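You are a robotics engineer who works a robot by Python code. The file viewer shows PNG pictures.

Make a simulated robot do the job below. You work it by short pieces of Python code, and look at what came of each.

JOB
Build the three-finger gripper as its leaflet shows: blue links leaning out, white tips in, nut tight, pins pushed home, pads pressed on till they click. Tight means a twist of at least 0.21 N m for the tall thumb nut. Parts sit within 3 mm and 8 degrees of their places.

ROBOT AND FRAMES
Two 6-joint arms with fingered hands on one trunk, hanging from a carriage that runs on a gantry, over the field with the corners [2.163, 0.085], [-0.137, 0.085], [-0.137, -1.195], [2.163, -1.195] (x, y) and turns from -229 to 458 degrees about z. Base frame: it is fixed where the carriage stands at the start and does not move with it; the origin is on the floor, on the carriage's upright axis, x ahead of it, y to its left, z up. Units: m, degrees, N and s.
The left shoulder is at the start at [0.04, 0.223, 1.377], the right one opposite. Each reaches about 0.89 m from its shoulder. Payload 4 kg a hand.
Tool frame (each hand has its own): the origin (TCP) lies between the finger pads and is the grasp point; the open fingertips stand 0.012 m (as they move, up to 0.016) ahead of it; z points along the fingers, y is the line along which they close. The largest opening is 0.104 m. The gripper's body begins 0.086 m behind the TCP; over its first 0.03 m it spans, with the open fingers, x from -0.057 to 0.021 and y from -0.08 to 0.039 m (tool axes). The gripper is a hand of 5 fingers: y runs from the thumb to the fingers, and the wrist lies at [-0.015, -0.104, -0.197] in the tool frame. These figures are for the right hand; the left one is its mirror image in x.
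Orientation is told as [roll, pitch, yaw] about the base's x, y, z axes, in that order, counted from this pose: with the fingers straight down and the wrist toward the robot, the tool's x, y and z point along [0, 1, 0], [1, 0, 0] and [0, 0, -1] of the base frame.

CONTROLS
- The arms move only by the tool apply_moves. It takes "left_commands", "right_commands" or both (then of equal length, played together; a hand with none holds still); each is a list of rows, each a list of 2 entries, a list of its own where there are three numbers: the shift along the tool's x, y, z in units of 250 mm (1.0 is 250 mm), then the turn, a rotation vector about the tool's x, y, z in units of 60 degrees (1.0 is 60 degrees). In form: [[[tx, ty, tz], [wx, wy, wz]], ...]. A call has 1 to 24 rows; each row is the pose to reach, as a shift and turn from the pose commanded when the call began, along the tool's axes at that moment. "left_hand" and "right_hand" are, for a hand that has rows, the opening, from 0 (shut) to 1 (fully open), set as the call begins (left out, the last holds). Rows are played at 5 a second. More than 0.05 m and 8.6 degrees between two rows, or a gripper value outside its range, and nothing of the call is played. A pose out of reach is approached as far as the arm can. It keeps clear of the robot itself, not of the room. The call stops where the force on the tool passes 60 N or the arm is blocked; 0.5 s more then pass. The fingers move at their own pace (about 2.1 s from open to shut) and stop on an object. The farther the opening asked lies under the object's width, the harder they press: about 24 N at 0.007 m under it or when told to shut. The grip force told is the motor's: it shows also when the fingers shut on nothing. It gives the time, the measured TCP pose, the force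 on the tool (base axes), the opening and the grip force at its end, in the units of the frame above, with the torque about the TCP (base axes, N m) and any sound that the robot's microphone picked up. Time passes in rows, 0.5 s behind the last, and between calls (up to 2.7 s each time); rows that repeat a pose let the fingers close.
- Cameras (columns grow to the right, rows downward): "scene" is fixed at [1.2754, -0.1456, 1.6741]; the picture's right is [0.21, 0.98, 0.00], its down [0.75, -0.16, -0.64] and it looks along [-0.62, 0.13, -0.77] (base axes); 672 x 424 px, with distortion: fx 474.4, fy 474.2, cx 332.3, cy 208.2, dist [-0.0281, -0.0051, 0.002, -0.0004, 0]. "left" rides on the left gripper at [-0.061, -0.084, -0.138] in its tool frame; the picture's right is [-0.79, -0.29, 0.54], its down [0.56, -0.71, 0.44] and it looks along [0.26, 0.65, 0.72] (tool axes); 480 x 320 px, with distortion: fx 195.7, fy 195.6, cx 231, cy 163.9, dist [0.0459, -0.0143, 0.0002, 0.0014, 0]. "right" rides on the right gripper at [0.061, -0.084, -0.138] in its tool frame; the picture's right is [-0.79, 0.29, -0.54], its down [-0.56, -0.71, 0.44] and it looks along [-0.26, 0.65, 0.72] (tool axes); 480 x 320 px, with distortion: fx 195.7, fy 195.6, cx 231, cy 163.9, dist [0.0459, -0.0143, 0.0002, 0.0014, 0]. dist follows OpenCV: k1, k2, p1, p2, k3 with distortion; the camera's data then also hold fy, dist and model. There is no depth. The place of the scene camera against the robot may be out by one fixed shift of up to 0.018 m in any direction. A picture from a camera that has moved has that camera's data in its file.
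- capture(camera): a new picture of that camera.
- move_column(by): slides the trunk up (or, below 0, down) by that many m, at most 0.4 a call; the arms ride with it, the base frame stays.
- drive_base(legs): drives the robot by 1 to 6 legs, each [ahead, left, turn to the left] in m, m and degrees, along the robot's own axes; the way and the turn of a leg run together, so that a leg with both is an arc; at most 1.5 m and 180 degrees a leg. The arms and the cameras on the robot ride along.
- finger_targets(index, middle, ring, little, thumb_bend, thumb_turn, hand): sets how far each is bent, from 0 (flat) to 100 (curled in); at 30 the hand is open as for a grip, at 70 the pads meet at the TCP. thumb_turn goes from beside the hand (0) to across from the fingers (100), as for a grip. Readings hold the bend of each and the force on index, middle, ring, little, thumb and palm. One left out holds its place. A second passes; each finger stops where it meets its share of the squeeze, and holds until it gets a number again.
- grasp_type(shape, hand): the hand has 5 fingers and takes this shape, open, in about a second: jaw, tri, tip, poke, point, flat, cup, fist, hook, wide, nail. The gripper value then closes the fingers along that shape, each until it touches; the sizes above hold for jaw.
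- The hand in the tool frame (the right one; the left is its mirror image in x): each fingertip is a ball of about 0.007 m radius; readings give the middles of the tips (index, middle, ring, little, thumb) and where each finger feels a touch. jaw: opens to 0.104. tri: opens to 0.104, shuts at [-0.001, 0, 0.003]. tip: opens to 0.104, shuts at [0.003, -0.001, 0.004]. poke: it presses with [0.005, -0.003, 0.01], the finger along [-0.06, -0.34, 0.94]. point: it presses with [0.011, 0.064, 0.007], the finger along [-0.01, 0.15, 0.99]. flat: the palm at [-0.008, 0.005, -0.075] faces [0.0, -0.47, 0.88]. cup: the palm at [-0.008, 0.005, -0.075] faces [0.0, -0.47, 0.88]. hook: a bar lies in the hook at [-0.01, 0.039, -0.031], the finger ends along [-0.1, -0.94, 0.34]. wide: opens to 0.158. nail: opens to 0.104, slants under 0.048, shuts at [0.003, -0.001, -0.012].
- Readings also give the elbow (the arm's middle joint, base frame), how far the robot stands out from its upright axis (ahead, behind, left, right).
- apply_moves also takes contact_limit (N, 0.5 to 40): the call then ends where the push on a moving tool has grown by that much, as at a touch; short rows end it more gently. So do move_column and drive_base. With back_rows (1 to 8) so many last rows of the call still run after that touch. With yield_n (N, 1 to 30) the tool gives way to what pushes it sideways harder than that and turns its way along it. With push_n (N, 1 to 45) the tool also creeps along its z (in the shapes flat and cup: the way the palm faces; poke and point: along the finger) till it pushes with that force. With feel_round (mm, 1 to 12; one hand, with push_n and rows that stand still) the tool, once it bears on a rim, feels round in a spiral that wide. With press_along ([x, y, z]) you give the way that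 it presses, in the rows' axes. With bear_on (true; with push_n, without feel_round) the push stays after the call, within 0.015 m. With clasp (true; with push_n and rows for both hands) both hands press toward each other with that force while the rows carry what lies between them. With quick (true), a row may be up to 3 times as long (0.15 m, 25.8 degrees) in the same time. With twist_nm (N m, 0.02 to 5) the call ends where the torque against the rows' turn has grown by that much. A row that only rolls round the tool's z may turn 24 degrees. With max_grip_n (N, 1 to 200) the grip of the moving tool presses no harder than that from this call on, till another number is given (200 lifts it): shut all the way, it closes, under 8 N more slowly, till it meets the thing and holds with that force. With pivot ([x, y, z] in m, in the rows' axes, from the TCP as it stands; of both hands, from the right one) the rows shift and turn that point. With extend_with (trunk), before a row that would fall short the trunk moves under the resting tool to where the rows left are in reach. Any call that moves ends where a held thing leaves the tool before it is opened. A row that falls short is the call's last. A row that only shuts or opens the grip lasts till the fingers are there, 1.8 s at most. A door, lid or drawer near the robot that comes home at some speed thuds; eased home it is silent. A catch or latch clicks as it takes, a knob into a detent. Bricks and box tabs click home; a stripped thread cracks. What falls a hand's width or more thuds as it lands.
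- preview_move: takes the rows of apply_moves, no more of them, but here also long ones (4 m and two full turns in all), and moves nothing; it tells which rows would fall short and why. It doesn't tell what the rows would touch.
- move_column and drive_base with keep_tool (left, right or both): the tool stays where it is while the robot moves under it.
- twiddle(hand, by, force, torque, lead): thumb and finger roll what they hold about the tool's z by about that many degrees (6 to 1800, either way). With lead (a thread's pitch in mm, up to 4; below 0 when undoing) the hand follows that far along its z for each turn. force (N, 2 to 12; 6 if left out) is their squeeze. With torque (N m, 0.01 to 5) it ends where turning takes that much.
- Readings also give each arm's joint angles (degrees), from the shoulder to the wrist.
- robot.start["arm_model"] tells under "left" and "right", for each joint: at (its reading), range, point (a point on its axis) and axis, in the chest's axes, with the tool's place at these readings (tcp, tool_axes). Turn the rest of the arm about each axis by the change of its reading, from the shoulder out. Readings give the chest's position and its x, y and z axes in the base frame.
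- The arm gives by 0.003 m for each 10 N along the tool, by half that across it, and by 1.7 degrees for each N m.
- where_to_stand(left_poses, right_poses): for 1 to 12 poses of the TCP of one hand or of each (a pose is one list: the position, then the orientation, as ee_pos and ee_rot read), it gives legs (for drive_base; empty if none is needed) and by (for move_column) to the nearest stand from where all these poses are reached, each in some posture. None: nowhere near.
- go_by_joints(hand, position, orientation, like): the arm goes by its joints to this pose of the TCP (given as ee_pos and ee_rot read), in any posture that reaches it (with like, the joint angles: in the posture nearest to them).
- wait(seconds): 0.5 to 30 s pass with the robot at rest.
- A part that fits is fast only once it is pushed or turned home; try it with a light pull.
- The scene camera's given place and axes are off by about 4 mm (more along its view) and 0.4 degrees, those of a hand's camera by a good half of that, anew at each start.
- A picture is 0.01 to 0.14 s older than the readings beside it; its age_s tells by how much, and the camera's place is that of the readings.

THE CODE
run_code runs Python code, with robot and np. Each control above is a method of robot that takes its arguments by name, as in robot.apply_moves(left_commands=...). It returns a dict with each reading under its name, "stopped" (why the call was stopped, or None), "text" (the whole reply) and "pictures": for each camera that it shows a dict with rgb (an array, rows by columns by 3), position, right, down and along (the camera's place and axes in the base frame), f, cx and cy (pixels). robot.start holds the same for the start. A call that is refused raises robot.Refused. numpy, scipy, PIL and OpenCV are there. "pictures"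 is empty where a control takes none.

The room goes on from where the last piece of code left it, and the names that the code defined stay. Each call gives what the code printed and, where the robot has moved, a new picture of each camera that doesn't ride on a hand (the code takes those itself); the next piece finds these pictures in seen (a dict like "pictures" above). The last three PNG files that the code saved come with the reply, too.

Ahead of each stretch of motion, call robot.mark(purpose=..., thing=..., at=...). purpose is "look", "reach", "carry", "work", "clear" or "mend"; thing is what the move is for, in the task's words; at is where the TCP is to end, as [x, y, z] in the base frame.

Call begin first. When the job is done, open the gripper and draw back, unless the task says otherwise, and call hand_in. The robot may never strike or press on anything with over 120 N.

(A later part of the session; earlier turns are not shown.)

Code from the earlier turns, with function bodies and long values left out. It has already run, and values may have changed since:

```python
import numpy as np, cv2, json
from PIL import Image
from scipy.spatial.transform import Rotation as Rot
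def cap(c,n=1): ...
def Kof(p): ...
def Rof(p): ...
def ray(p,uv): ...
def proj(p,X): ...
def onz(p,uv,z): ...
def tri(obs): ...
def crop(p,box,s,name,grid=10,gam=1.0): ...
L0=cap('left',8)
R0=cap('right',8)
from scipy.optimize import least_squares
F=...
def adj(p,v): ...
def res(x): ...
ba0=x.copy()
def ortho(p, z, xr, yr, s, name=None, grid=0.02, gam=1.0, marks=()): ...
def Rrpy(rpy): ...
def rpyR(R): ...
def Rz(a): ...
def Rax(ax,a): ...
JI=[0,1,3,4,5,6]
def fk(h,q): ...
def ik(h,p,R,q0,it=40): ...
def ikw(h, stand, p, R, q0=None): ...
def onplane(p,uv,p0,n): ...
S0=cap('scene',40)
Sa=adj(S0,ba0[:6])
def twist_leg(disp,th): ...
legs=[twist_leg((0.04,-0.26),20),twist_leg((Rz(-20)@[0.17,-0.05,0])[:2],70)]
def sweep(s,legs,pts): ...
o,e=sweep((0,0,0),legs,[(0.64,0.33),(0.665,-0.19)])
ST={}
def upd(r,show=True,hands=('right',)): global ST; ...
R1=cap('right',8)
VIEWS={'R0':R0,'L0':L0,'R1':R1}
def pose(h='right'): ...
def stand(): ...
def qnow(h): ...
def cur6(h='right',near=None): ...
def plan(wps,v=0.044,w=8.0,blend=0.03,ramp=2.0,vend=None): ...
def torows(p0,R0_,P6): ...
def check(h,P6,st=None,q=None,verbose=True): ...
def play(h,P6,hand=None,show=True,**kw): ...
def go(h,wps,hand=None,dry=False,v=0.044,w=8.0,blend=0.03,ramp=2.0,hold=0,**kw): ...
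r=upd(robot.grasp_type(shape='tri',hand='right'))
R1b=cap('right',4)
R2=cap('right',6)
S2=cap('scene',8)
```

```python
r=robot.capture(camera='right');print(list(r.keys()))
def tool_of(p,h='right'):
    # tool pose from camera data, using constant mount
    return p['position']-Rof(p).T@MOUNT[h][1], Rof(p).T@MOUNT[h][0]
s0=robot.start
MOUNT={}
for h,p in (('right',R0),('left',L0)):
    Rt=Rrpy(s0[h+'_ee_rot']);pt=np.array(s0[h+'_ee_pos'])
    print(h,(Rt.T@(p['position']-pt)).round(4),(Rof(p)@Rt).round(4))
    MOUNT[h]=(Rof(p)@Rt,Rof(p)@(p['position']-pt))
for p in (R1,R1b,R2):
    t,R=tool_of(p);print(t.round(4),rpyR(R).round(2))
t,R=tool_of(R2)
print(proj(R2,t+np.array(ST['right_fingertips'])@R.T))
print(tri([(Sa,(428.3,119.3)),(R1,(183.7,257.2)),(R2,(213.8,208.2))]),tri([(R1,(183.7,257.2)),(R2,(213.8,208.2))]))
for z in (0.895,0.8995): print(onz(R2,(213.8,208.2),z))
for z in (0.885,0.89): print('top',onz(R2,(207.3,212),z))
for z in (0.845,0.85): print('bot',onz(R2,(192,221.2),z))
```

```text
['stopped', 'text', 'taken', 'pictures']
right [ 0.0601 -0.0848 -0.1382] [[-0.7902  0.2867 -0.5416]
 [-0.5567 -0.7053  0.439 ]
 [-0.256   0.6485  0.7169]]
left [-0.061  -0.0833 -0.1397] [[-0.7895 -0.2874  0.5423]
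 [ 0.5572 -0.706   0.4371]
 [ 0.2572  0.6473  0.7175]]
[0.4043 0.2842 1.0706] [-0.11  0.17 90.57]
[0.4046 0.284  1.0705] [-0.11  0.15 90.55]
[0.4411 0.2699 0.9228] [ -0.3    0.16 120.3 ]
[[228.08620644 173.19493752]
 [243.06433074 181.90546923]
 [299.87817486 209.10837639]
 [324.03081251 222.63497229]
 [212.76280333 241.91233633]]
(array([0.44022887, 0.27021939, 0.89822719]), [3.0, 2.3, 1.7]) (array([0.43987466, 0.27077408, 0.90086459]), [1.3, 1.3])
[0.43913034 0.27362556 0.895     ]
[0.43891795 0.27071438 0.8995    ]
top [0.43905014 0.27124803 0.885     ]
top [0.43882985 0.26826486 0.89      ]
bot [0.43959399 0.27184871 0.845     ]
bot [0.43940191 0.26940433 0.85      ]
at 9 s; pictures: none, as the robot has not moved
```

```python
CMD={'right':pose('right'),'left':pose('left')}
NOM={'right':np.array([0.061,-0.084,-0.138]),'left':np.array([-0.061,-0.084,-0.138])}
def orth(M): U,_,Vt=np.linalg.svd(M);return U@Vt
Mr=orth((MOUNT['right'][0]+np.diag([1,-1,-1])@MOUNT['left'][0]@np.diag([-1,1,1])*1.0)/2) if False else None
a=MOUNT['right'][0];b=np.diag([-1,1,1])@MOUNT['left'][0]@np.diag([-1,1,1]);print(a.round(3),b.round(3))
def blendpose(a,b,gp,gr):
    return a[0]+gp*(b[0]-a[0]), Rot.from_rotvec(gr*Rot.from_matrix(b[1]@a[1].T).as_rotvec()).as_matrix()@a[1]
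CMD['right']=blendpose(pose('right'),tool_of(R2),0.5,0.0);CMD['right']=(CMD['right'][0],Rrpy([0,0,120.2]))
def cur6(h='right',near=None):
    v=np.r_[CMD[h][0],rpyR(CMD[h][1])].astype(float)
    ref=stand()[2]%360 if near is None else near
    v[5]=(v[5]-ref+180)%360-180+ref
    return v
LOG=[]
def play(h,P6,hand=None,show=True,gain=0.3,**kw):
    P6=np.array(P6,float);nch=int(np.ceil(len(P6)/22))
    if len(P6)<=24 and abs(P6[-1,5]-P6[0,5])<168: nch=1
    for i,ch in enumerate(np.array_split(P6,nch)):
        p0,R0_=CMD[h];a={h+'_commands':torows(p0,R0_,ch)}
        if hand is not None and i==0: a[h+'_hand']=float(hand)
        r=robot.apply_moves(**a,**kw);upd(r,show and (i==nch-1 or bool(r['stopped'])),(h,))
        tgt=(ch[-1,:3].copy(),Rrpy(ch[-1,3:]));m=pose(h)
        LOG.append((h,tgt,m,r['stopped'],r[h+'_force']))
        if r['stopped'] or 'push_n' in kw or 'yield_n' in kw: CMD[h]=blendpose(tgt,m,1.0,1.0 if ('yield_n' in kw or 'twist_nm' in kw) else 0.0)
        else:
            if show and i==nch-1: print('  meas-cmd mm',((m[0]-tgt[0])*1000).round(1))
            CMD[h]=blendpose(tgt,m,gain if np.linalg.norm(r[h+'_force'])<2.5 else 0,0.0)
        if r['stopped']: break
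    return r
def grip(h,val,**kw): return play(h,[cur6(h)],hand=val,gain=0,**kw)
go('right',[[0.4388,0.2712,0.90,0,0,120],[0.4388,0.2712,0.880,0,0,120]],v=0.02)
grip('right',0,max_grip_n=12);print(ST['right_fingertips'])
R3=cap('right',6);crop(R3,(160,150,290,270),8,'a.png')
```

```text
[[-0.79   0.287 -0.542]
 [-0.557 -0.705  0.439]
 [-0.256  0.648  0.717]] [[-0.79   0.287 -0.542]
 [-0.557 -0.706  0.437]
 [-0.257  0.647  0.717]]
rows 4 ik err 0.1mm margin 25 maxdq 4 elbow z 1.15 qend [ 21.   2.  64.  24. -54. -38.]
t 10.6 stopped: None
right pos [0.4398, 0.2709, 0.8807] rot [-0.3, 0.0, 120.2] F [0.3, 0.2, 0.1] M [0.0, 0.01, 0.01] gap 0.0501 grip 0.1 [0.1, 0.0, 0.0, 0.0, 0.0, 0.0]
["right joints allow a turn about the tool's z of: [110.0, -40.0]"]
  meas-cmd mm [ 1.  -0.3  0.7]
t 12.3 stopped: None
right pos [0.4398, 0.2715, 0.8819] rot [-0.3, -0.1, 120.1] F [0.0, 0.3, 0.2] M [0.0, -0.03, 0.03] gap 0.0159 grip 8.7 [0.7, 1.5, 0.0, 0.0, 1.8, 0.0]
["right joints allow a turn about the tool's z of: [110.0, -40.0]"]
  meas-cmd mm [0.7 0.4 1.7]
[[0.0075, 0.0126, 0.0037], [-0.01, 0.0081, 0.0044], [-0.0264, -0.0079, -0.0557], [-0.0416, -0.0111, -0.0619], [-0.0001, -0.0229, 0.0037]]
at 12 s; pictures: scene, a.png
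```

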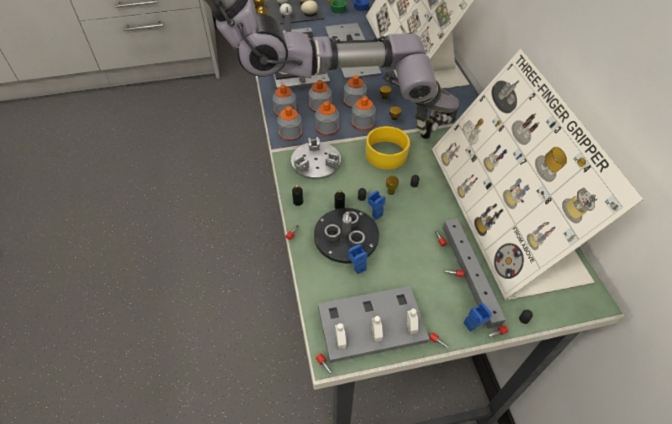

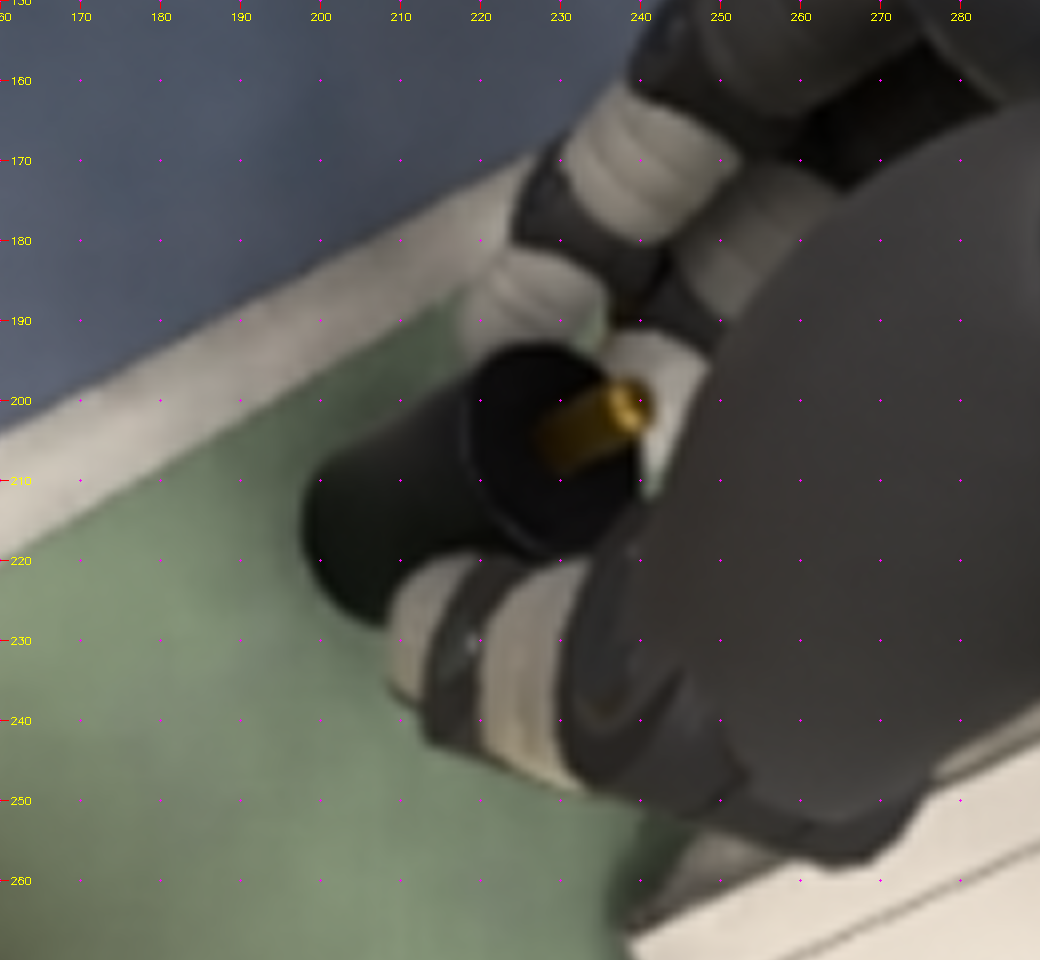

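```python
def snap(name,h='right',n=6):
    p=cap(h,n);p['est']=(CMD[h][0].copy(),CMD[h][1].copy());p['meas']=pose(h);p['tips']=np.array(ST[h+'_fingertips']);p['hand']=h;VIEWS[name]=p;return p
R3=snap('R3')
R2['est']=(np.array([0.4416,0.2698,0.9234]),Rrpy([0,0,120.2]))
robot.mark(purpose='carry',thing='motor',at=[0.733,0.013,0.89])
c=cur6()
go('right',[[c[0],c[1],0.985,0,0,120],[0.733,0.016,0.985,0,0,120],[0.733,0.016,0.94,0,0,120]],blend=0.04)
print(ST['right_fingertips'],ST['chest position'])
R4=snap('R4');S4=cap('scene',8)
crop(R4,(100,120,300,320),6,'a.png');crop(S4,(290,150,420,280),8,'b.png')
```

```text
rows 14 ik err 0.1mm margin 18 maxdq 32 elbow z 1.14 qend [-34.  67.  97.  92. -27. -45.]
t 16.0 stopped: None
right pos [0.7321, 0.0179, 0.9413] rot [0.1, -0.2, 120.0] F [-0.3, 0.2, -1.0] M [-0.02, 0.04, 0.01] gap 0.0123 grip 12.2 [7.7, 4.1, 0.1, 0.1, 11.1, 0.1]
["right joints allow a turn about the tool's z of: [0.0, -100.0]"]
  meas-cmd mm [-0.9  1.9  1.3]
[[0.0068, 0.0117, 0.0052], [-0.0099, 0.0094, 0.0046], [-0.0274, -0.0045, -0.0672], [-0.0432, -0.0076, -0.0709], [-0.0006, -0.0201, 0.0032]] [0.2125, -0.3096, 1.4661]
at 16 s; pictures: scene, a.png, b.png
```

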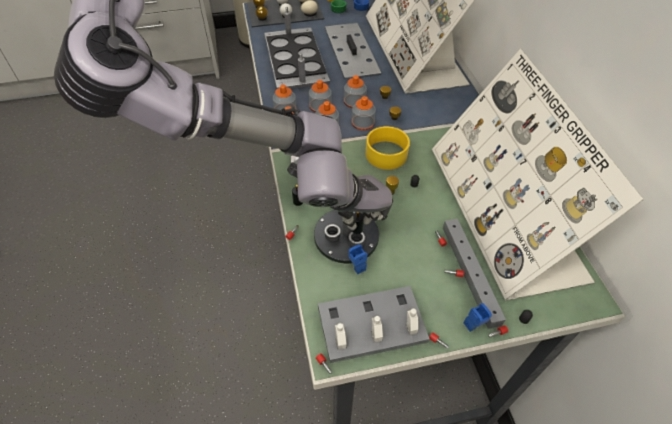

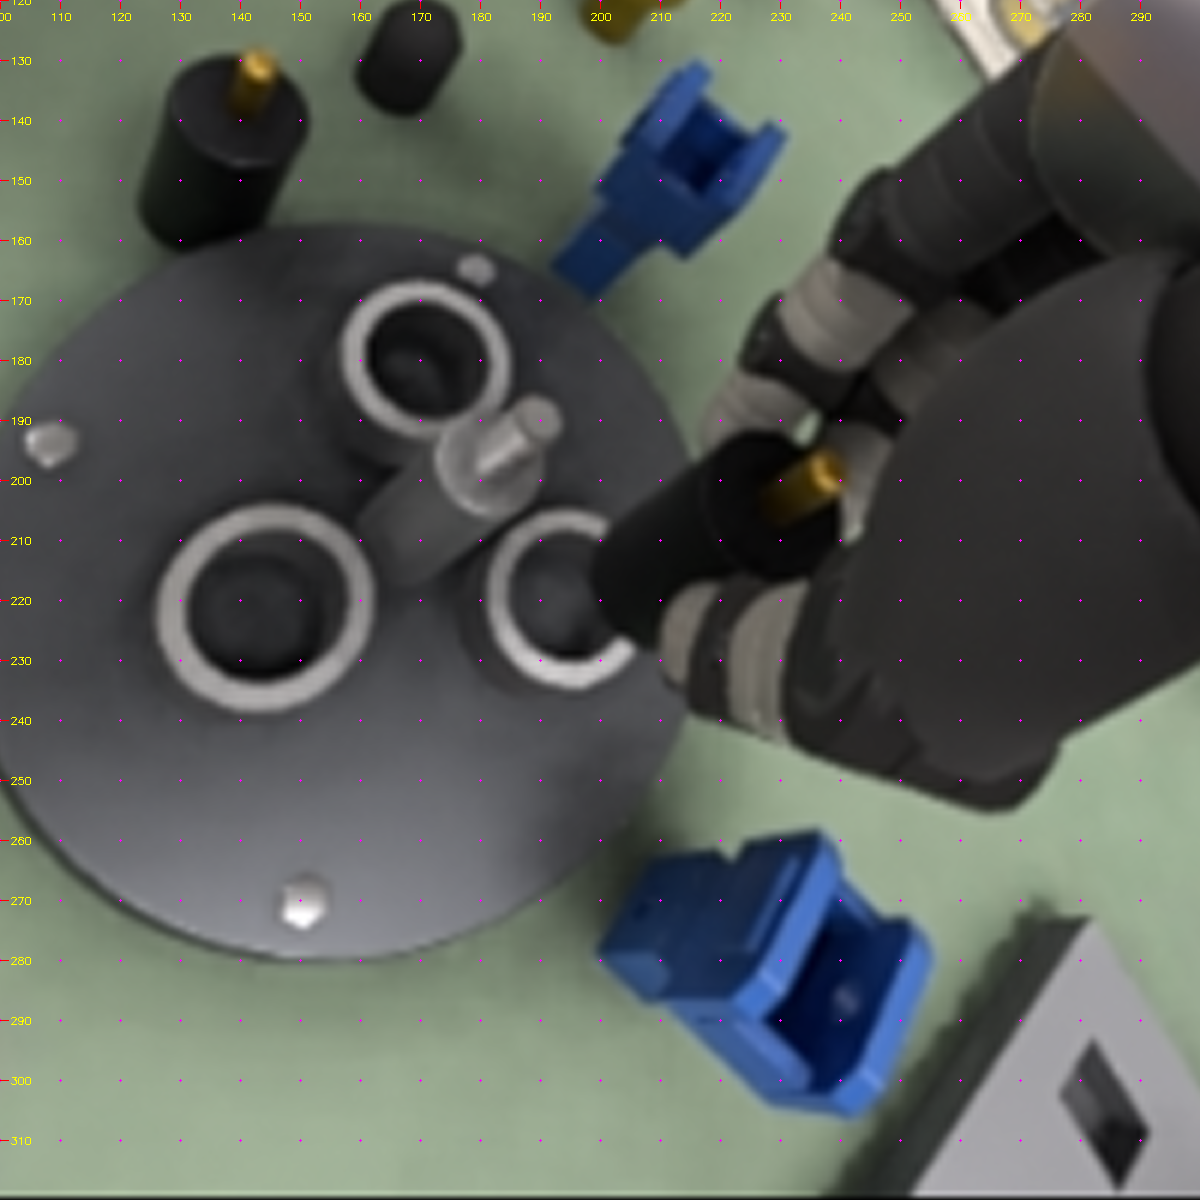

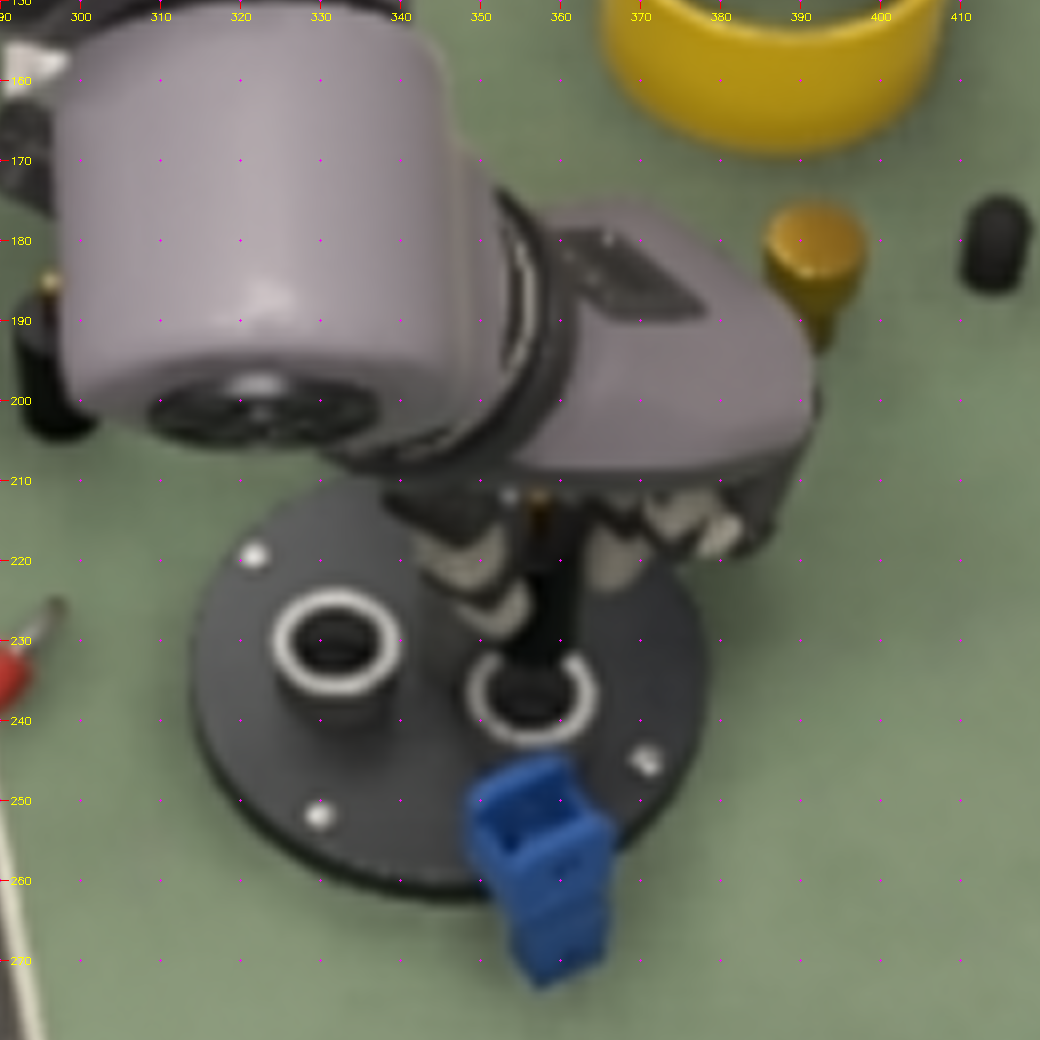

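```python
from scipy.ndimage import map_coordinates,gaussian_filter
VIEWS['S0']=S0;VIEWS['S4']=S4
M0={'right':orth((a+b)/2)};M0['left']=np.diag([-1,1,1])@M0['right']@np.diag([-1,1,1])
def circ(c,r,n=48,nrm=(0,0,1),a0=0,a1=360):
    nrm=np.array(nrm,float);nrm/=np.linalg.norm(nrm)
    u=np.array([1.,0,0]) if abs(nrm[2])>0.9 else np.array([0,0,1.]);u=u-nrm*(u@nrm);u/=np.linalg.norm(u);v=np.cross(nrm,u)
    t=np.radians(np.linspace(a0,a1,n,endpoint=False));return np.array(c)+r*(np.cos(t)[:,None]*u+np.sin(t)[:,None]*v)
def samp(img,uv):
    if img.ndim==2: return map_coordinates(img,[uv[...,1],uv[...,0]],order=3,mode='nearest',prefilter=True)
    return np.stack([samp(img[...,k],uv) for k in range(img.shape[2])],-1)
def gray(p):
    if 'g' not in p: p['g']=p['rgb'].mean(2)
    return p['g']
def ringfit(p,uv0,z,r=0.0138):
    # bright annulus centre by ridge search
    c=onz(p,uv0,z);g=gray(p)
    for it in range(4):
        t=np.radians(np.arange(0,360,7.5));d=np.c_[np.cos(t),np.sin(t),0*t];rs=np.linspace(-0.0055,0.0055,45)
        pts=c+d[:,None,:]*(r+rs)[None,:,None]
        I=samp(g,proj(p,pts.reshape(-1,3))).reshape(len(t),-1)
        lo=np.maximum(I[:,:4].mean(1),I[:,-4:].mean(1));hi=I.max(1);w=np.clip(I-(lo+0.35*(hi-lo))[:,None],0,None)
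        off=(w*rs).sum(1)/(w.sum(1)+1e-9);ok=(hi-lo)>0.55*np.percentile(hi-lo,70)
        s=least_squares(lambda x:(d[ok,:2]@x[:2]+x[2]-off[ok])/2e-4,[0,0,0],loss='cauchy').x
        c[:2]+=s[:2];r+=s[2]
    return proj(p,c)[0],r
OBS={}
def ob(k,v,uv,s=0.35): OBS.setdefault(k,{})[v]=(np.array(uv,float),s)
for k,o in F.items():
    if k in('corner','p1','p2','p5','p6'): continue
    for c,uv in o.items(): ob(k,c+'0',uv,0.4)
for k,uv in dict(s1=(108.3,194),s2=(179.3,165),s4=(150.4,270.3),post=(189.3,190.3),A=(144,221.3),B=(171,179.7),C=(195.5,219.7),M2=(143,131)).items(): ob(k,'R4',uv,0.4)
ob('M3','S0',(428.3,119.3),0.5);ob('M3','R1',(183.7,257.2));ob('M3','R2',(213.8,208.2))
for k in 'ABC':
    for v in list(OBS[k]):
        p=VIEWS[v] if v!='S0' else Sa
        uv,r=ringfit(p,OBS[k][v][0],0.8737);print(k,v,OBS[k][v][0],uv.round(2),round(r*1000,2));ob(k,v,uv,0.15)
for v,h,ps in (('R0','right',s0),('L0','left',s0)):
    VIEWS[v]['meas']=(np.array(ps[h+'_ee_pos']),Rrpy(ps[h+'_ee_rot']));VIEWS[v]['est']=(np.array(ps[h+'_ee_pos']),Rrpy([0,0,0]));VIEWS[v]['hand']=h;VIEWS[v]['tips']=np.array(ps[h+'_fingertips'])
R1['meas']=(np.array([0.4033,0.2839,1.0719]),Rrpy([0,0,90.5]));R1['est']=R1['meas'];R1['hand']='right'
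R2['meas']=(np.array([0.4421,0.2692,0.9234]),Rrpy([-0.2,0,120.2]));R2['hand']='right'
R2['tips']=np.array([[0.0084,0.0316,0.0041],[-0.0098,0.0331,0.0039],[-0.0264,-0.0079,-0.0557],[-0.0416,-0.0111,-0.0619],[-0.0004,-0.0335,0.0029]])
def prior_pose(p):
    h=p['hand'];Rc=orth(Rof(p)).T@M0[h];pc=p['position']-Rc@NOM[h]
    m=blendpose(p['meas'],(pc,Rc),0.5,0.5)
    return blendpose(m,p['est'],0.25,0.15)
for v,p in VIEWS.items():
    if 'hand' in p:
        h=p['hand'];Rc=orth(Rof(p)).T@M0[h];pc=p['position']-Rc@NOM[h]
        print(v,((pc-p['meas'][0])*1000).round(1),(p['meas'][1].T@(pc-p['meas'][0])*1000).round(1),rpyR(Rc).round(2),rpyR(p['meas'][1]).round(2))
crop(R4,(0,0,480,320),3,'a.png',grid=20)
```

```text
A S0 [332.  230.2] [331.94 230.19] 14.29
A R0 [116.7  97.3] [117.28  97.32] 14.26
A L0 [413.3 115. ] [412.41 114.69] 14.6
A R4 [144.  221.3] [145.09 220.61] 14.18
B S0 [350.3 216.7] [350.39 216.89] 14.23
B R0 [68.  83.5] [68.72 83.71] 14.18
B L0 [400.5 136.5] [400.16 136.11] 14.56
B R4 [171.  179.7] [171.48 179.69] 14.11
C S0 [356.3 236.5] [356.38 236.63] 14.29
C R0 [98.5 67.3] [98.84 67.42] 14.35
C L0 [379.8 121.7] [379.52 121.36] 14.58
C R4 [195.5 219.7] [195.08 219.11] 14.12
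R0 [-0.7 -0.8  0.2] [-0.8 -0.7 -0.2] [-0.06  0.06  0.  ] [-0.1  0.1  0. ]
L0 [0.6 0.1 1.7] [ 0.2  0.6 -1.7] [0.14 0.04 0.  ] [0.1 0.  0. ]
R1 [ 1.8 -0.4 -1.1] [-1.8 -0.4  1.1] [-7.000e-02  1.200e-01  9.057e+01] [ 0.   0.  90.5]
R2 [ 0.1  0.5 -0.4] [-0.4  0.3  0.4] [-2.5000e-01  1.2000e-01  1.2031e+02] [ -0.2   0.  120.2]
R3 [0.1 0.3 0.3] [-0.2  0.2 -0.3] [-3.0000e-01  4.0000e-02  1.2027e+02] [-3.000e-01 -1.000e-01  1.201e+02]
R4 [ 1.8 -0.4  0. ] [-1.4 -1.3 -0. ] [ 7.000e-02 -0.000e+00  1.202e+02] [ 1.0e-01 -2.0e-01  1.2e+02]
at 16 s; pictures: a.png
```

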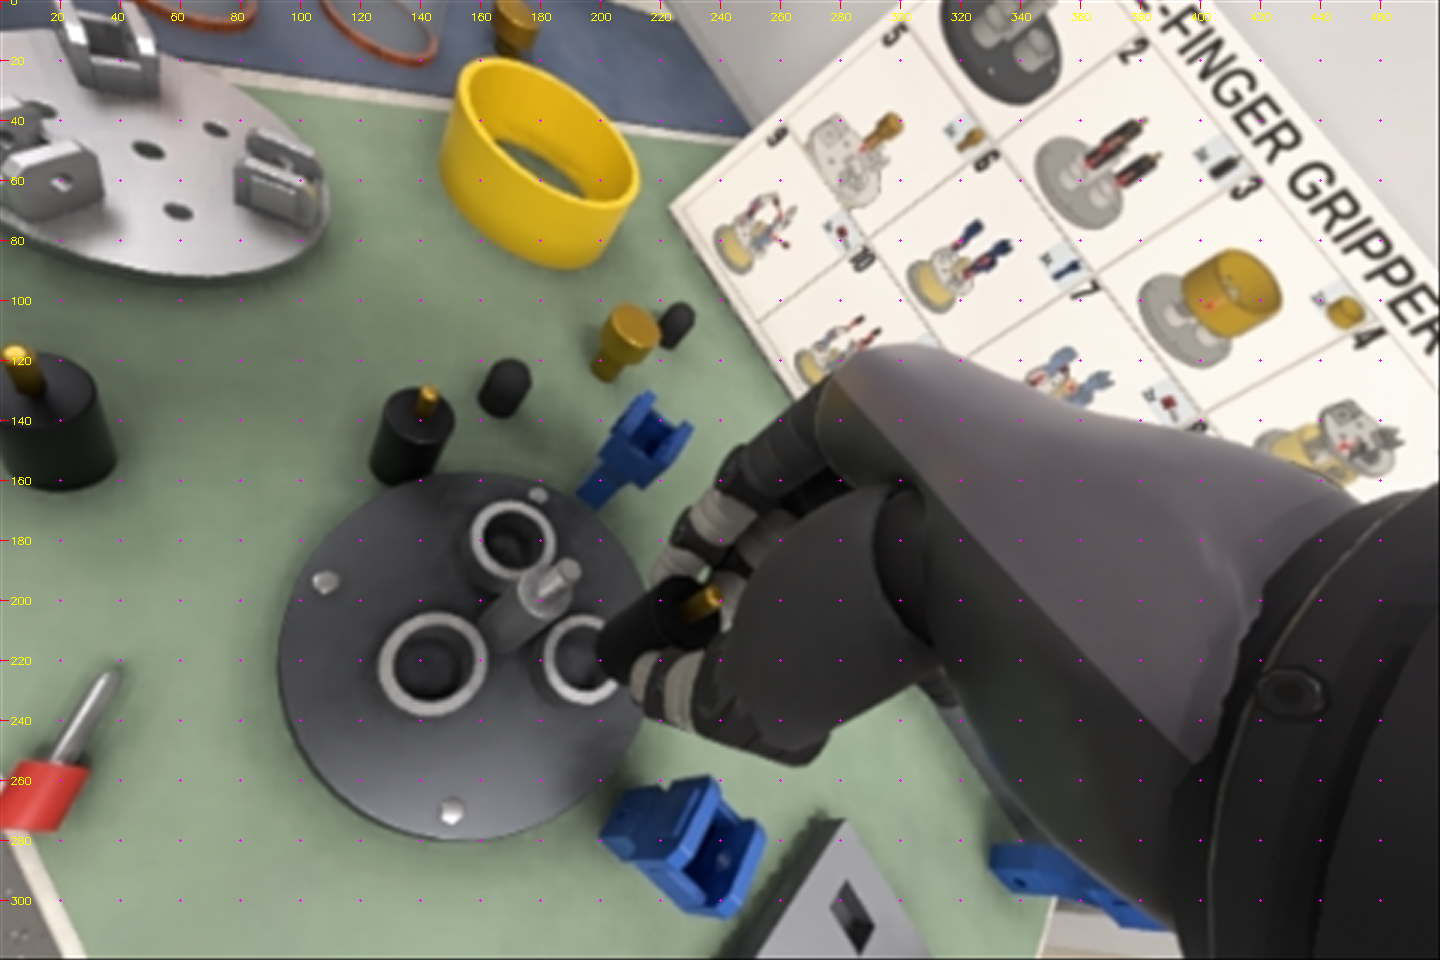

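```python
NOM['right']=np.array([0.0603,-0.0843,-0.138]);NOM['left']=np.array([-0.0607,-0.0838,-0.1385])
CAL={'S':np.zeros(6),'right':np.zeros(6),'left':np.zeros(6)};VD={};LM={}
def camat(p,tool,cal=None):
    h=p['hand'];cal=CAL[h] if cal is None else cal
    t,R=tool;q={k:p[k] for k in ('f','fy','cx','cy','dist','rgb','hand')}
    if 'g' in p:q['g']=p['g']
    q['position']=t+R@(NOM[h]+cal[:3]);Rc=R@Rot.from_rotvec(cal[3:]).as_matrix()@M0[h].T
    q['right'],q['down'],q['along']=Rc.T;q['tool']=tool
    return q
def vtool(v,d=None):
    p=VIEWS[v]
    if 'prior' not in p:p['prior']=prior_pose(p)
    d=VD.get(v,np.zeros(6)) if d is None else d
    return p['prior'][0]+d[:3],Rot.from_rotvec(d[3:]).as_matrix()@p['prior'][1]
def V(v):
    p=VIEWS[v]
    return camat(p,vtool(v)) if 'hand' in p else adj(p,CAL['S'])
GROUPS=[['s1','s2','s3','s4'],['A','B','C'],['h1','h2','h3'],['w1','w2','w3'],['r1','r3','r6'],['M1','M2','M3']]
TIPOBS=[]
def BA(verbose=True):
    keys=[k for k in OBS if len(OBS[k])>=2]
    hv=sorted({v for k in keys for v in OBS[k] if 'hand' in VIEWS[v]})
    for k in keys:
        if k not in LM: LM[k]=tri([(V(v),o[0]) for v,o in OBS[k].items()])[0]
    byv={}
    for i,k in enumerate(keys):
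        for v,(uv,s) in OBS[k].items(): byv.setdefault(v,[]).append((i,uv,s))
    byv={v:(np.array([a[0] for a in l]),np.array([a[1] for a in l]),np.array([a[2] for a in l])) for v,l in byv.items()}
    n0=18+6*len(hv);sc=np.r_[np.tile([1e-3]*3+[3e-3]*3,3+len(hv)),np.full(3*len(keys),1e-3)]
    def un(x):
        x=x*sc;return {'S':x[:6],'right':x[6:12],'left':x[12:18]},{v:x[18+6*i:24+6*i] for i,v in enumerate(hv)},x[n0:].reshape(-1,3)
    def res(x,det=False):
        cal,vd,X=un(x);r=[cal['S'][:3]/0.010,cal['S'][3:]/np.radians(0.4)];D={}
        for h in('right','left'): r+=[cal[h][:3]/0.0022,cal[h][3:]/np.radians(0.25)]
        for v in hv: r+=[vd[v][:3]/0.0004,vd[v][3:]/np.radians(0.07)]
        for v,(ii,uv,s) in byv.items():
            p=VIEWS[v];c=camat(p,vtool(v,vd[v]),cal[p['hand']]) if 'hand' in p else adj(p,cal['S'])
            e=proj(c,X[ii])-uv;D[v]=(ii,e);r.append((e/s[:,None]).ravel())
        for v,pt,uv,s in TIPOBS:
            p=VIEWS[v];c=camat(p,(np.zeros(3),np.eye(3)),cal[p['hand']]);r.append((proj(c,pt)[0]-uv)/s)
        for g in GROUPS:
            z=np.array([X[keys.index(k),2] for k in g if k in keys])
            if len(z): r.append((z-z.mean())/0.00015)
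        return D if det else np.concatenate(r)
    x0=np.r_[CAL['S'],CAL['right'],CAL['left'],np.concatenate([VD.get(v,np.zeros(6)) for v in hv]),np.concatenate([LM[k] for k in keys])]/sc
    s=least_squares(res,x0,loss='soft_l1',f_scale=1.5,max_nfev=25)
    cal,vd,X=un(s.x);CAL.update(cal);VD.update(vd);LM.update(dict(zip(keys,X)))
    cov=np.linalg.inv(s.jac.T@s.jac);sd=np.sqrt(np.diag(cov))*sc
    if verbose:
        print('cost',round(s.cost,1),'n',len(s.fun),len(x0))
        for i,c in enumerate(cal): print(c,(cal[c][:3]*1000).round(1),np.degrees(cal[c][3:]).round(2),'sd',(sd[6*i:6*i+3]*1000).round(1),np.degrees(sd[6*i+3:6*i+6]).round(2))
        for v,(ii,e) in res(s.x,True).items():
            bad=[(keys[i],ee.round(1).tolist()) for i,ee in zip(ii,e) if np.linalg.norm(ee)>0.9]
            print(' ',v,'rms',np.sqrt((e**2).mean()).round(2),(vd[v][:3]*1000).round(1) if v in vd else '',bad)
    return dict(zip(keys,sd[n0:].reshape(-1,3)))
ob('held','R4',(237.3,198.3));ob('held','S0',(357.3,212.2),0.4)
ob('nut','R4',(210,108.5),0.7);ob('M1','R4',(5,118.5),0.7)
sd=BA()
for k in LM: print(k,(LM[k]*1000).round(1),(sd[k]*1000).round(1))
t,R=vtool('R4');print('held in tool',R.T@(LM['held']-t))
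c=V('R2');print(proj(c,c['tool'][0]+R2['tips']@c['tool'][1].T).round(1))
```

```text
cost 41.9 n 203 114
S [-4.1 -1.  -4. ] [-0.05 -0.43  0.48] sd [4.1 3.8 5.2] [0.24 0.27 0.17]
right [  2.7  -1.2 -11. ] [ 0.24  0.09 -0.18] sd [0.9 0.9 4.1] [0.15 0.14 0.18]
left [ 0.1 -2.4 -3. ] [ 0.18  0.09 -0.18] sd [1.6 1.6 3.3] [0.21 0.19 0.18]
  S0 rms 0.27  []
  R0 rms 0.12 [-0.4  0.6 -0.1] []
  L0 rms 0.31 [-0.2  0.   0.3] [('r3', [-0.8, -0.4]), ('r6', [-0.8, -0.7])]
  R4 rms 0.3 [-0.1  0.5  0.7] [('nut', [1.3, 0.2])]
  R1 rms 0.47 [-0.  -0.8 -0.1] []
  R2 rms 0.21 [-0.1  0.5  0.2] []
s1 [660.3 -41.8 871.5] [0.6 0.6 4.6]
s2 [659.6  42.6 871.4] [0.7 0.8 4.6]
s3 [744.   43.7 871.6] [1.2 1.  4.6]
s4 [744.2 -41.6 871.5] [0.9 0.7 4.6]
post [7.024e+02 7.000e-01 9.342e+02] [0.8 0.7 4.4]
A [702.2 -28.9 885.5] [0.7 0.6 4.5]
B [676.2  15.7 885.5] [0.6 0.7 4.5]
C [727.9  16.  885.5] [0.8 0.7 4.5]
M1 [589.8 -82.9 911.2] [0.6 0.6 4.4]
M2 [622.9   3.9 911.2] [0.6 0.6 4.4]
h1 [877.1 -62.6 872.8] [1.5 1.1 4.6]
h2 [877.2   2.1 872.8] [1.5 1.1 4.6]
h3 [876.5  67.2 872.8] [1.6 1.2 4.6]
w1 [927.2 -62.4 921.4] [1.7 1.2 4.5]
w2 [926.8   2.3 921.4] [1.7 1.2 4.5]
w3 [926.7  67.6 921.4] [1.8 1.5 4.5]
r1 [740.7 220.9 886. ] [1.5 1.7 4.6]
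r3 [821.1 221.7 886. ] [1.8 1.8 4.6]
r6 [941.6 222.3 886. ] [2.1 2.1 4.6]
nut [602.6 126.6 895.4] [0.9 1.1 4.7]
M3 [437.1 268.  911.1] [0.9 0.9 4.4]
held [730.4  14.8 967.5] [0.9 1.1 4.4]
held in tool [ 0.00350152 -0.00153888 -0.02577531]
[[225.8 178.2]
 [240.2 186.5]
 [291.5 214.4]
 [313.8 227.3]
 [210.3 244.4]]
at 16 s; pictures: none, as the robot has not moved
```

```python
def sphere_sil(c,X,r,n=40): return circ(X,r,n,nrm=np.array(X)-c['position'])
def draw(c,box,s,curves,name=None,grid=10,gam=1.0,pts=()):
    out=crop(c,box,s,None,grid,gam)
    cols=[(0,255,255),(255,60,60),(60,255,60),(255,160,0),(255,0,255)]
    for i,cv_ in enumerate(curves):
        col=cols[0]
        if isinstance(cv_,tuple): cv_,j=cv_;col=cols[j%5]
        uv=((proj(c,cv_)-box[:2])*s*16).round().astype(np.int32)
        cv2.polylines(out,[uv],len(uv)>2,col,1,cv2.LINE_AA,4)
    for X in pts:
        u=(proj(c,X)[0]-box[:2])*s;cv2.drawMarker(out,(int(round(u[0])),int(round(u[1]))),(255,60,60),cv2.MARKER_CROSS,9,1)
    if name: Image.fromarray(out).save(name)
    return out
R1b['hand']='right';R1b['tips']=np.array([[0.0106,0.058,0.0025],[-0.0099,0.0599,0.004],[-0.0261,-0.0072,-0.0521],[-0.0418,-0.0087,-0.056],[0.0003,-0.059,0.0029]])
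I3=(np.zeros(3),np.eye(3))
cal=np.r_[0.0027,-0.0012,-0.003,np.radians([0.24,0.09,-0.18])]
outs=[]
for p,bx in ((R1b,(220,135,270,185)),(R2,(212,155,262,205)),(R1b,(180,255,230,305)),(R2,(190,220,240,270))):
    c=camat(p,I3,cal);outs.append(draw(c,np.array(bx),12,[sphere_sil(c,X,0.0065) for X in p['tips'][[0,1,4]]],pts=p['tips'][[0,1,4]]))
Image.fromarray(np.vstack([np.hstack(outs[:2]),np.hstack(outs[2:])])).save('a.png')
```

```text
at 16 s; pictures: a.png
```

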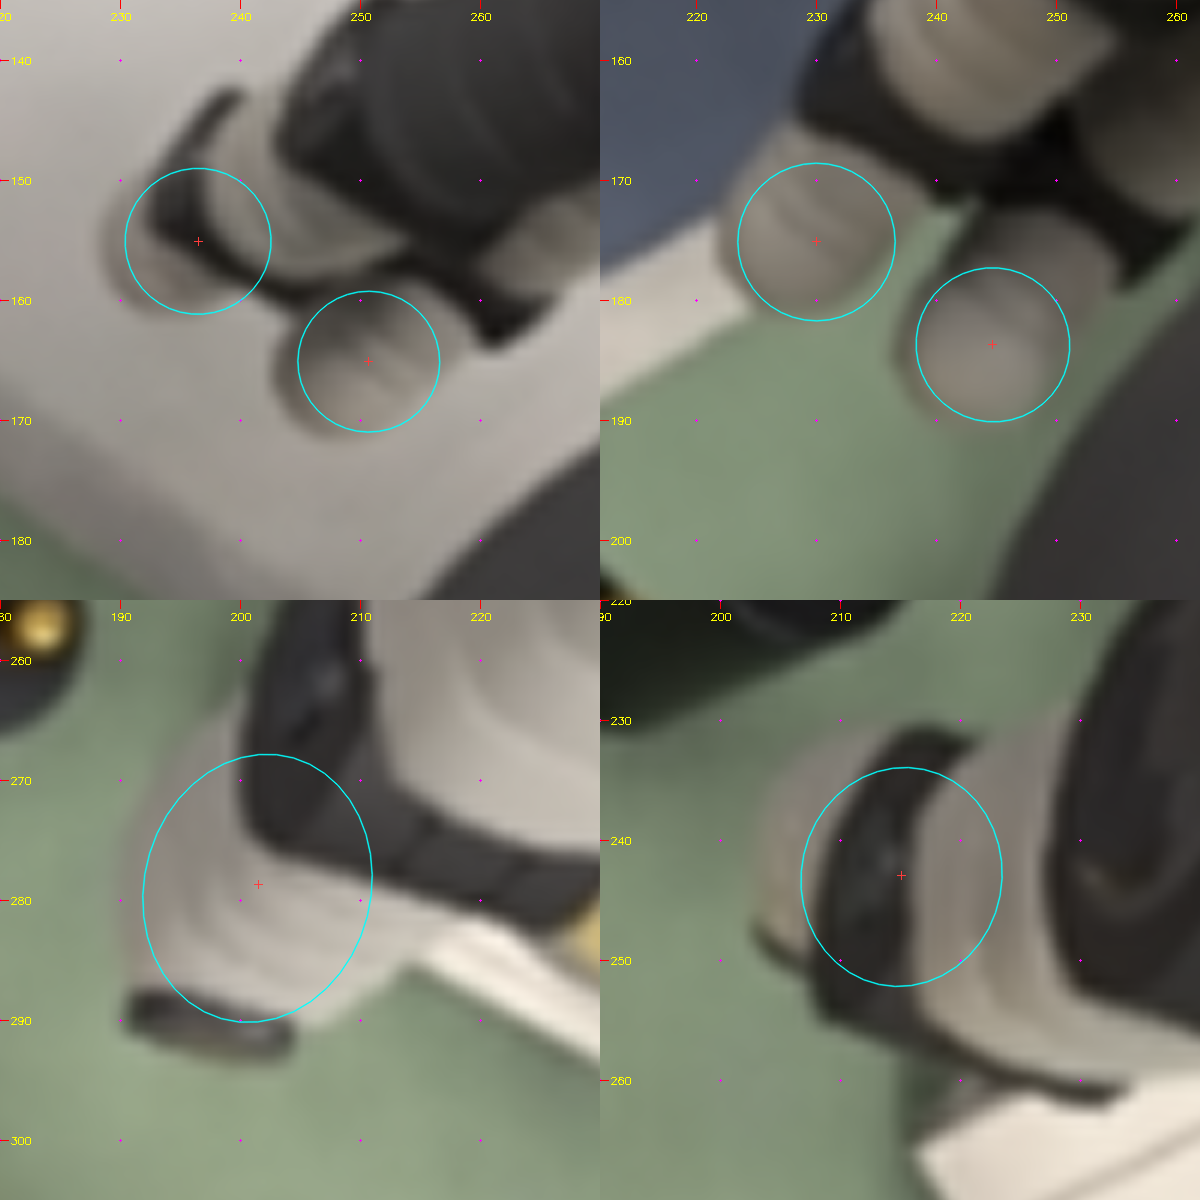

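```python
VIEWS['R1b']=R1b
TIPOBS[:]=[('R1b',R1b['tips'][0],np.array((234.6,155.0)),0.7),('R1b',R1b['tips'][1],np.array((249.2,165.2)),0.7),('R2',R2['tips'][0],np.array((228.5,175)),0.7),('R2',R2['tips'][1],np.array((243.3,184.0)),0.7)]
EXTRA=[]
def rob(e,c=1.5): return e*np.sqrt(2/(1+np.sqrt(1+(e/c)**2)))
def BA(verbose=True):
    keys=[k for k in OBS if len(OBS[k])>=2]
    hv=sorted({v for k in keys for v in OBS[k] if 'hand' in VIEWS[v]})
    for k in keys:
        if k not in LM: LM[k]=tri([(V(v),o[0]) for v,o in OBS[k].items()])[0]
    byv={}
    for i,k in enumerate(keys):
        for v,(uv,s) in OBS[k].items(): byv.setdefault(v,[]).append((i,uv,s))
    byv={v:(np.array([a[0] for a in l]),np.array([a[1] for a in l]),np.array([a[2] for a in l])) for v,l in byv.items()}
    n0=18+6*len(hv);sc=np.r_[np.tile([1e-3]*3+[3e-3]*3,3+len(hv)),np.full(3*len(keys),1e-3)]
    def un(x):
        x=x*sc;return {'S':x[:6],'right':x[6:12],'left':x[12:18]},{v:x[18+6*i:24+6*i] for i,v in enumerate(hv)},x[n0:].reshape(-1,3)
    def res(x,det=False):
        cal,vd,X=un(x);r=[cal['S'][:3]/0.010,cal['S'][3:]/np.radians(0.4)];D={}
        for h in('right','left'): r+=[(M0[h]@cal[h][:3])/np.array([0.002,0.002,0.005]),cal[h][3:]/np.radians(0.25)]
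        for v in hv: r+=[vd[v][:3]/0.0004,vd[v][3:]/np.radians(0.07)]
        for v,(ii,uv,s) in byv.items():
            p=VIEWS[v];c=camat(p,vtool(v,vd[v]),cal[p['hand']]) if 'hand' in p else adj(p,cal['S'])
            e=proj(c,X[ii])-uv;D[v]=(ii,e);r.append(rob((e/s[:,None]).ravel()))
        for v,pt,uv,s in TIPOBS:
            p=VIEWS[v];c=camat(p,I3,cal[p['hand']]);r.append((proj(c,pt)[0]-uv)/s)
        for g in GROUPS:
            z=np.array([X[keys.index(k),2] for k in g if k in keys])
            if len(z): r.append((z-z.mean())/0.00015)
        for f in EXTRA: r.append(np.atleast_1d(f(lambda k:X[keys.index(k)])))
        return D if det else np.concatenate(r)
    x0=np.r_[CAL['S'],CAL['right'],CAL['left'],np.concatenate([VD.get(v,np.zeros(6)) for v in hv]),np.concatenate([LM[k] for k in keys])]/sc
    s=least_squares(res,x0,max_nfev=15,ftol=1e-5)
    cal,vd,X=un(s.x);CAL.update(cal);VD.update(vd);LM.update(dict(zip(keys,X)))
    cov=np.linalg.inv(s.jac.T@s.jac);sd=np.sqrt(np.diag(cov))*sc
    if verbose:
        print('cost',round(s.cost,1),'n',len(s.fun),len(x0))
        for i,c in enumerate(cal): print(c,(cal[c][:3]*1000).round(1),np.degrees(cal[c][3:]).round(2),'sd',(sd[6*i:6*i+3]*1000).round(1),np.degrees(sd[6*i+3:6*i+6]).round(2))
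        for v,(ii,e) in res(s.x,True).items():
            bad=[(keys[i],ee.round(1).tolist()) for i,ee in zip(ii,e) if np.linalg.norm(ee)>0.9]
            print(' ',v,'rms',np.sqrt((e**2).mean()).round(2),(vd[v][:3]*1000).round(1) if v in vd else '',bad)
    return dict(zip(keys,sd[n0:].reshape(-1,3)))
sd=BA()
for k in ['s1','post','A','B','C','M1','M2','M3','held','h1','w1']: print(k,(LM[k]*1000).round(1),(sd[k]*1000).round(1))
t,R=vtool('R4');print('held in tool',R.T@(LM['held']-t))
def cyl(c,base,axis,r,h0,h1):
    axis=np.array(axis,float);axis/=np.linalg.norm(axis);a_=base+axis*h0;b_=base+axis*h1
    v=a_-c['position'];v=v-axis*(v@axis);d=np.linalg.norm(v);v/=d;n=np.cross(axis,v);s=r/d;co=np.sqrt(1-s*s)
    out=[circ(a_,r,nrm=axis),circ(b_,r,nrm=axis)]
    for sg in(1,-1): o=r*(sg*co*n-s*v);out.append(np.array([a_+o,b_+o]))
    return out
def motor(c,top,ax=(0,0,1),r=0.011): return cyl(c,top,ax,r,-0.0535,-0.0135)+cyl(c,top,ax,0.0025,-0.0135,0)
c=V('R4');o1=draw(c,np.array((175,185,250,245)),10,motor(c,LM['held'])+[circ(LM['C'],0.012),circ(LM['C'],0.016)],gam=0.6)
c2=V('S4');o2=draw(c2,np.array((335,205,385,245)),15,motor(c2,LM['held'])+[circ(LM['C'],0.012),circ(LM['C'],0.016)],gam=0.6)
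o3=draw(c,np.array((100,115,175,175)),10,motor(c,LM['M2']),gam=0.6)
c=V('R0');o4=draw(c,np.array((60,150,135,210)),10,motor(c,LM['M1']),gam=0.6)
Image.fromarray(np.vstack([np.hstack([o1,o2]),np.hstack([o3,o4])])).save('a.png')
```

```text
cost 14.3 n 211 114
S [ -1.5  -6.1 -11.9] [ 0.08 -0.35  0.21] sd [3.4 3.4 3.9] [0.22 0.22 0.13]
right [ 2.6 -2.6 -5.7] [ 0.21 -0.01 -0.05] sd [0.7 0.6 0.7] [0.12 0.13 0.14]
left [ 1.2 -2.4 -0.4] [ 0.24  0.18 -0.05] sd [1.5 1.4 1.7] [0.15 0.17 0.15]
  S0 rms 0.14  []
  R0 rms 0.11 [-0.1 -0.  -0.1] []
  L0 rms 0.11 [-0.1  0.1 -0. ] []
  R4 rms 0.27 [0.1 0.  0.1] [('nut', [1.0, 0.6])]
  R1 rms 0.21 [-0.  -0.3 -0.1] []
  R2 rms 0.14 [0.  0.2 0.1] []
s1 [661.1 -42.6 863.4] [0.5 0.5 1.1]
post [7.037e+02 2.000e-01 9.269e+02] [0.5 0.6 1. ]
A [703.5 -29.7 877.7] [0.5 0.5 1. ]
B [677.3  15.4 877.7] [0.4 0.5 1. ]
C [729.5  15.5 877.7] [0.5 0.6 1. ]
M1 [589.9 -83.8 903.6] [0.5 0.4 1. ]
M2 [623.5   3.6 903.6] [0.4 0.5 1. ]
M3 [438.6 268.1 903.6] [0.5 0.7 1. ]
held [731.9  13.7 961.3] [0.6 1.  1.3]
h1 [879.2 -64.1 865.6] [1.1 0.9 1.2]
w1 [929.6 -64.1 914.7] [1.2 0.9 1.2]
held in tool [ 0.00266613 -0.00279108 -0.02015624]
at 16 s; pictures: a.png
```

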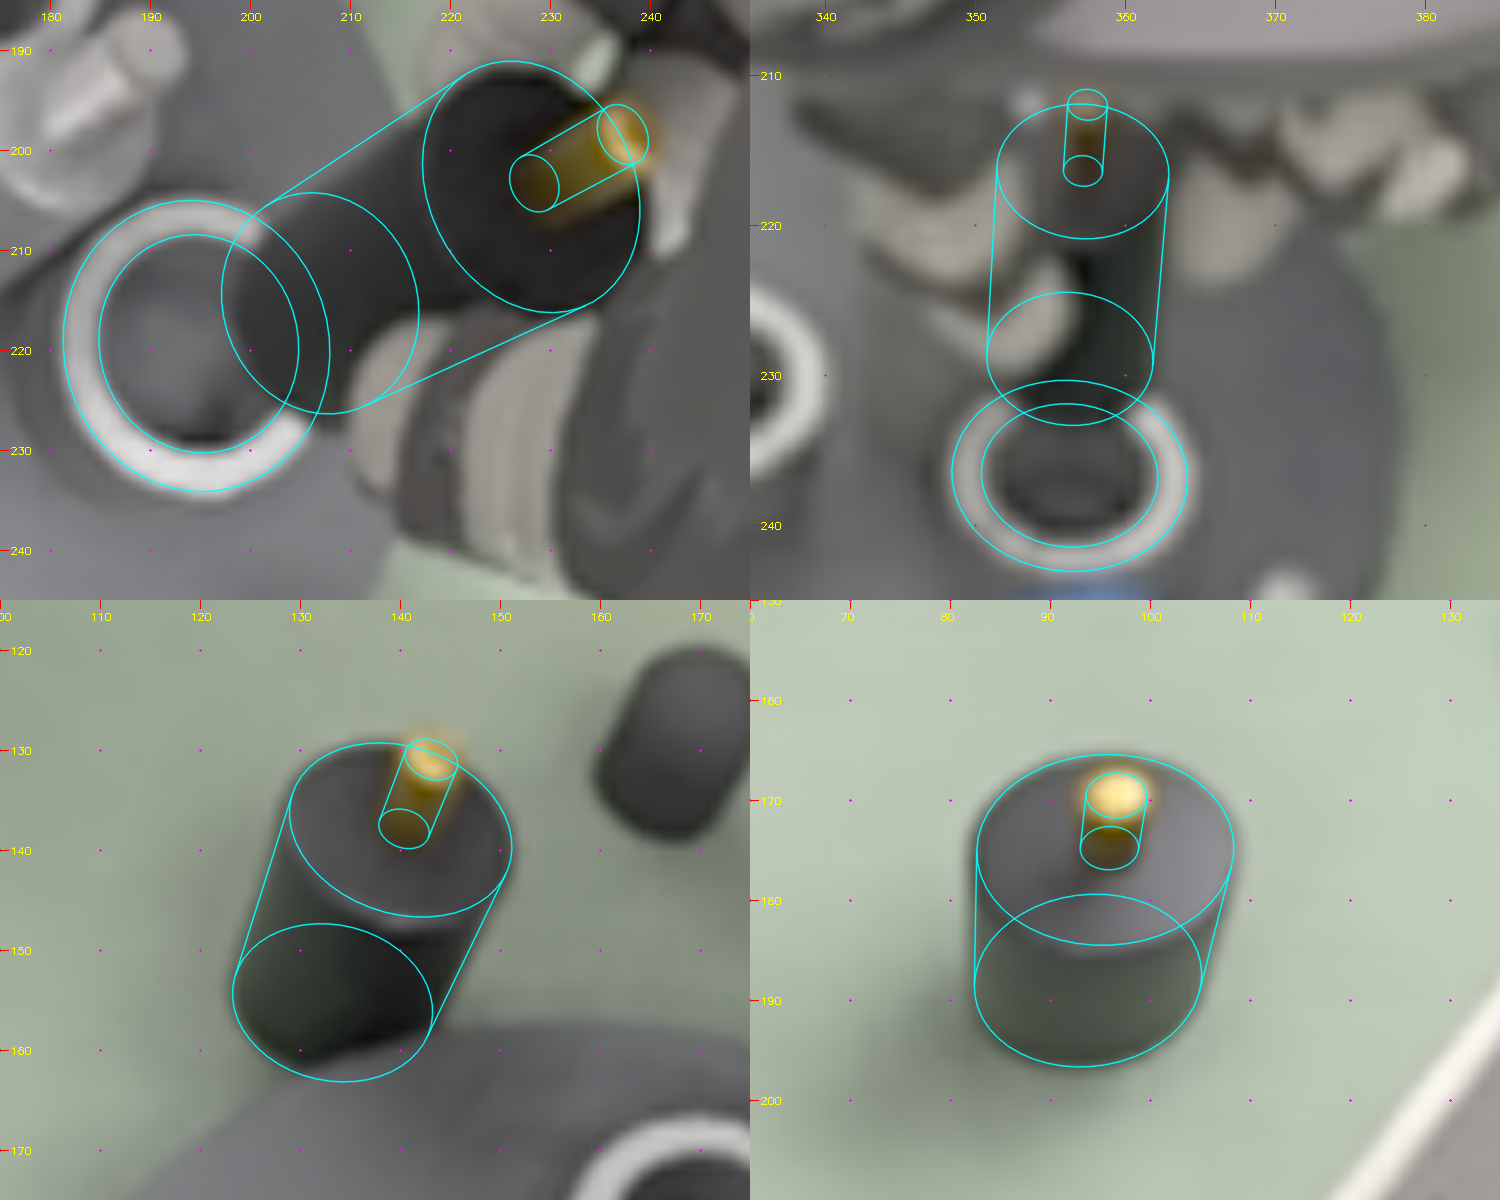

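```python
bot,e=tri([(V('R4'),(208.5,216.8)),(V('S4'),(356.1,228.6))]);print(bot,e,np.linalg.norm(bot-LM['held']))
t,R=vtool('R4');bt=R.T@(bot-t);tt=R.T@(LM['held']-t);print(bt,tt)
def align(R,ax_tool,target=(0,0,1)):
    a=R@ax_tool;a/=np.linalg.norm(a);v=np.cross(a,target);return Rot.from_rotvec(v/max(np.linalg.norm(v),1e-12)*np.arcsin(min(1,np.linalg.norm(v)))).as_matrix()@R
def p6(p,R,near=None):
    v=np.r_[p,rpyR(R)];ref=cur6()[5] if near is None else near;v[5]=(v[5]-ref+180)%360-180+ref;return v
CMD['right']=vtool('R4')
Rn=align(R,tt-bt);print(rpyR(Rn))
tg=lambda z:p6(np.r_[LM['C'][:2],z]-Rn@bt,Rn)
print(tg(0.885))
go('right',[tg(0.895),tg(0.884)],v=0.015)
r=go('right',[tg(0.855)],v=0.005,ramp=0,contact_limit=5)
print('foot',pose()[0]+Rn@bt)
R5=snap('R5');crop(R5,(140,150,290,270),8,'a.png',gam=0.7)
```

```text
[0.73375217 0.01239253 0.91094274] [0.4, 0.4] 0.05040667406020472
[ 0.00164764 -0.00487853  0.03019689] [ 0.00266613 -0.00279108 -0.02015624]
[  1.15876698  -2.37342378 120.06144724]
[ 7.29622897e-01  1.97796775e-02  9.15333556e-01  1.15876698e+00
 -2.37342378e+00  1.20061447e+02]
rows 4 ik err 0.0mm margin 33 maxdq 4 elbow z 1.30 qend [-28.  59.  91.  95. -33. -54.]
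t 17.1 stopped: None
right pos [0.7278, 0.0179, 0.9146] rot [1.1, -1.8, 120.1] F [0.1, 0.4, -1.0] M [0.01, -0.01, 0.02] gap 0.0123 grip 11.8 [7.7, 4.0, 0.0, 0.0, 10.9, 0.0]
["right joints allow a turn about the tool's z of: [10.0, -110.0]"]
  meas-cmd mm [-1.8 -1.9  0.3]
rows 6 ik err 0.0mm margin 39 maxdq 1 elbow z 1.26 qend [-22.  53.  84.  93. -37. -59.]
t 18.9 stopped: stopped in row 6 (right hand): the force on the tool changed by as much as was asked; the commanded pose now lies on the row's line, as far along as the tool got
right pos [0.7301, 0.0182, 0.8936] rot [1.0, -1.8, 120.0] F [0.8, -0.4, -1.4] M [0.0, 0.0, 0.03] gap 0.0123 grip 11.9 [8.8, 4.0, 0.0, 0.0, 11.4, 0.1]
["right joints allow a turn about the tool's z of: [20.0, -120.0]", "stopped in row 6 (right hand): the force on the tool changed by as much as was asked; the commanded pose now lies on the row's line, as far along as the tool got"]
foot [0.72996185 0.01393112 0.86326644]
at 19 s; pictures: scene, a.png
```

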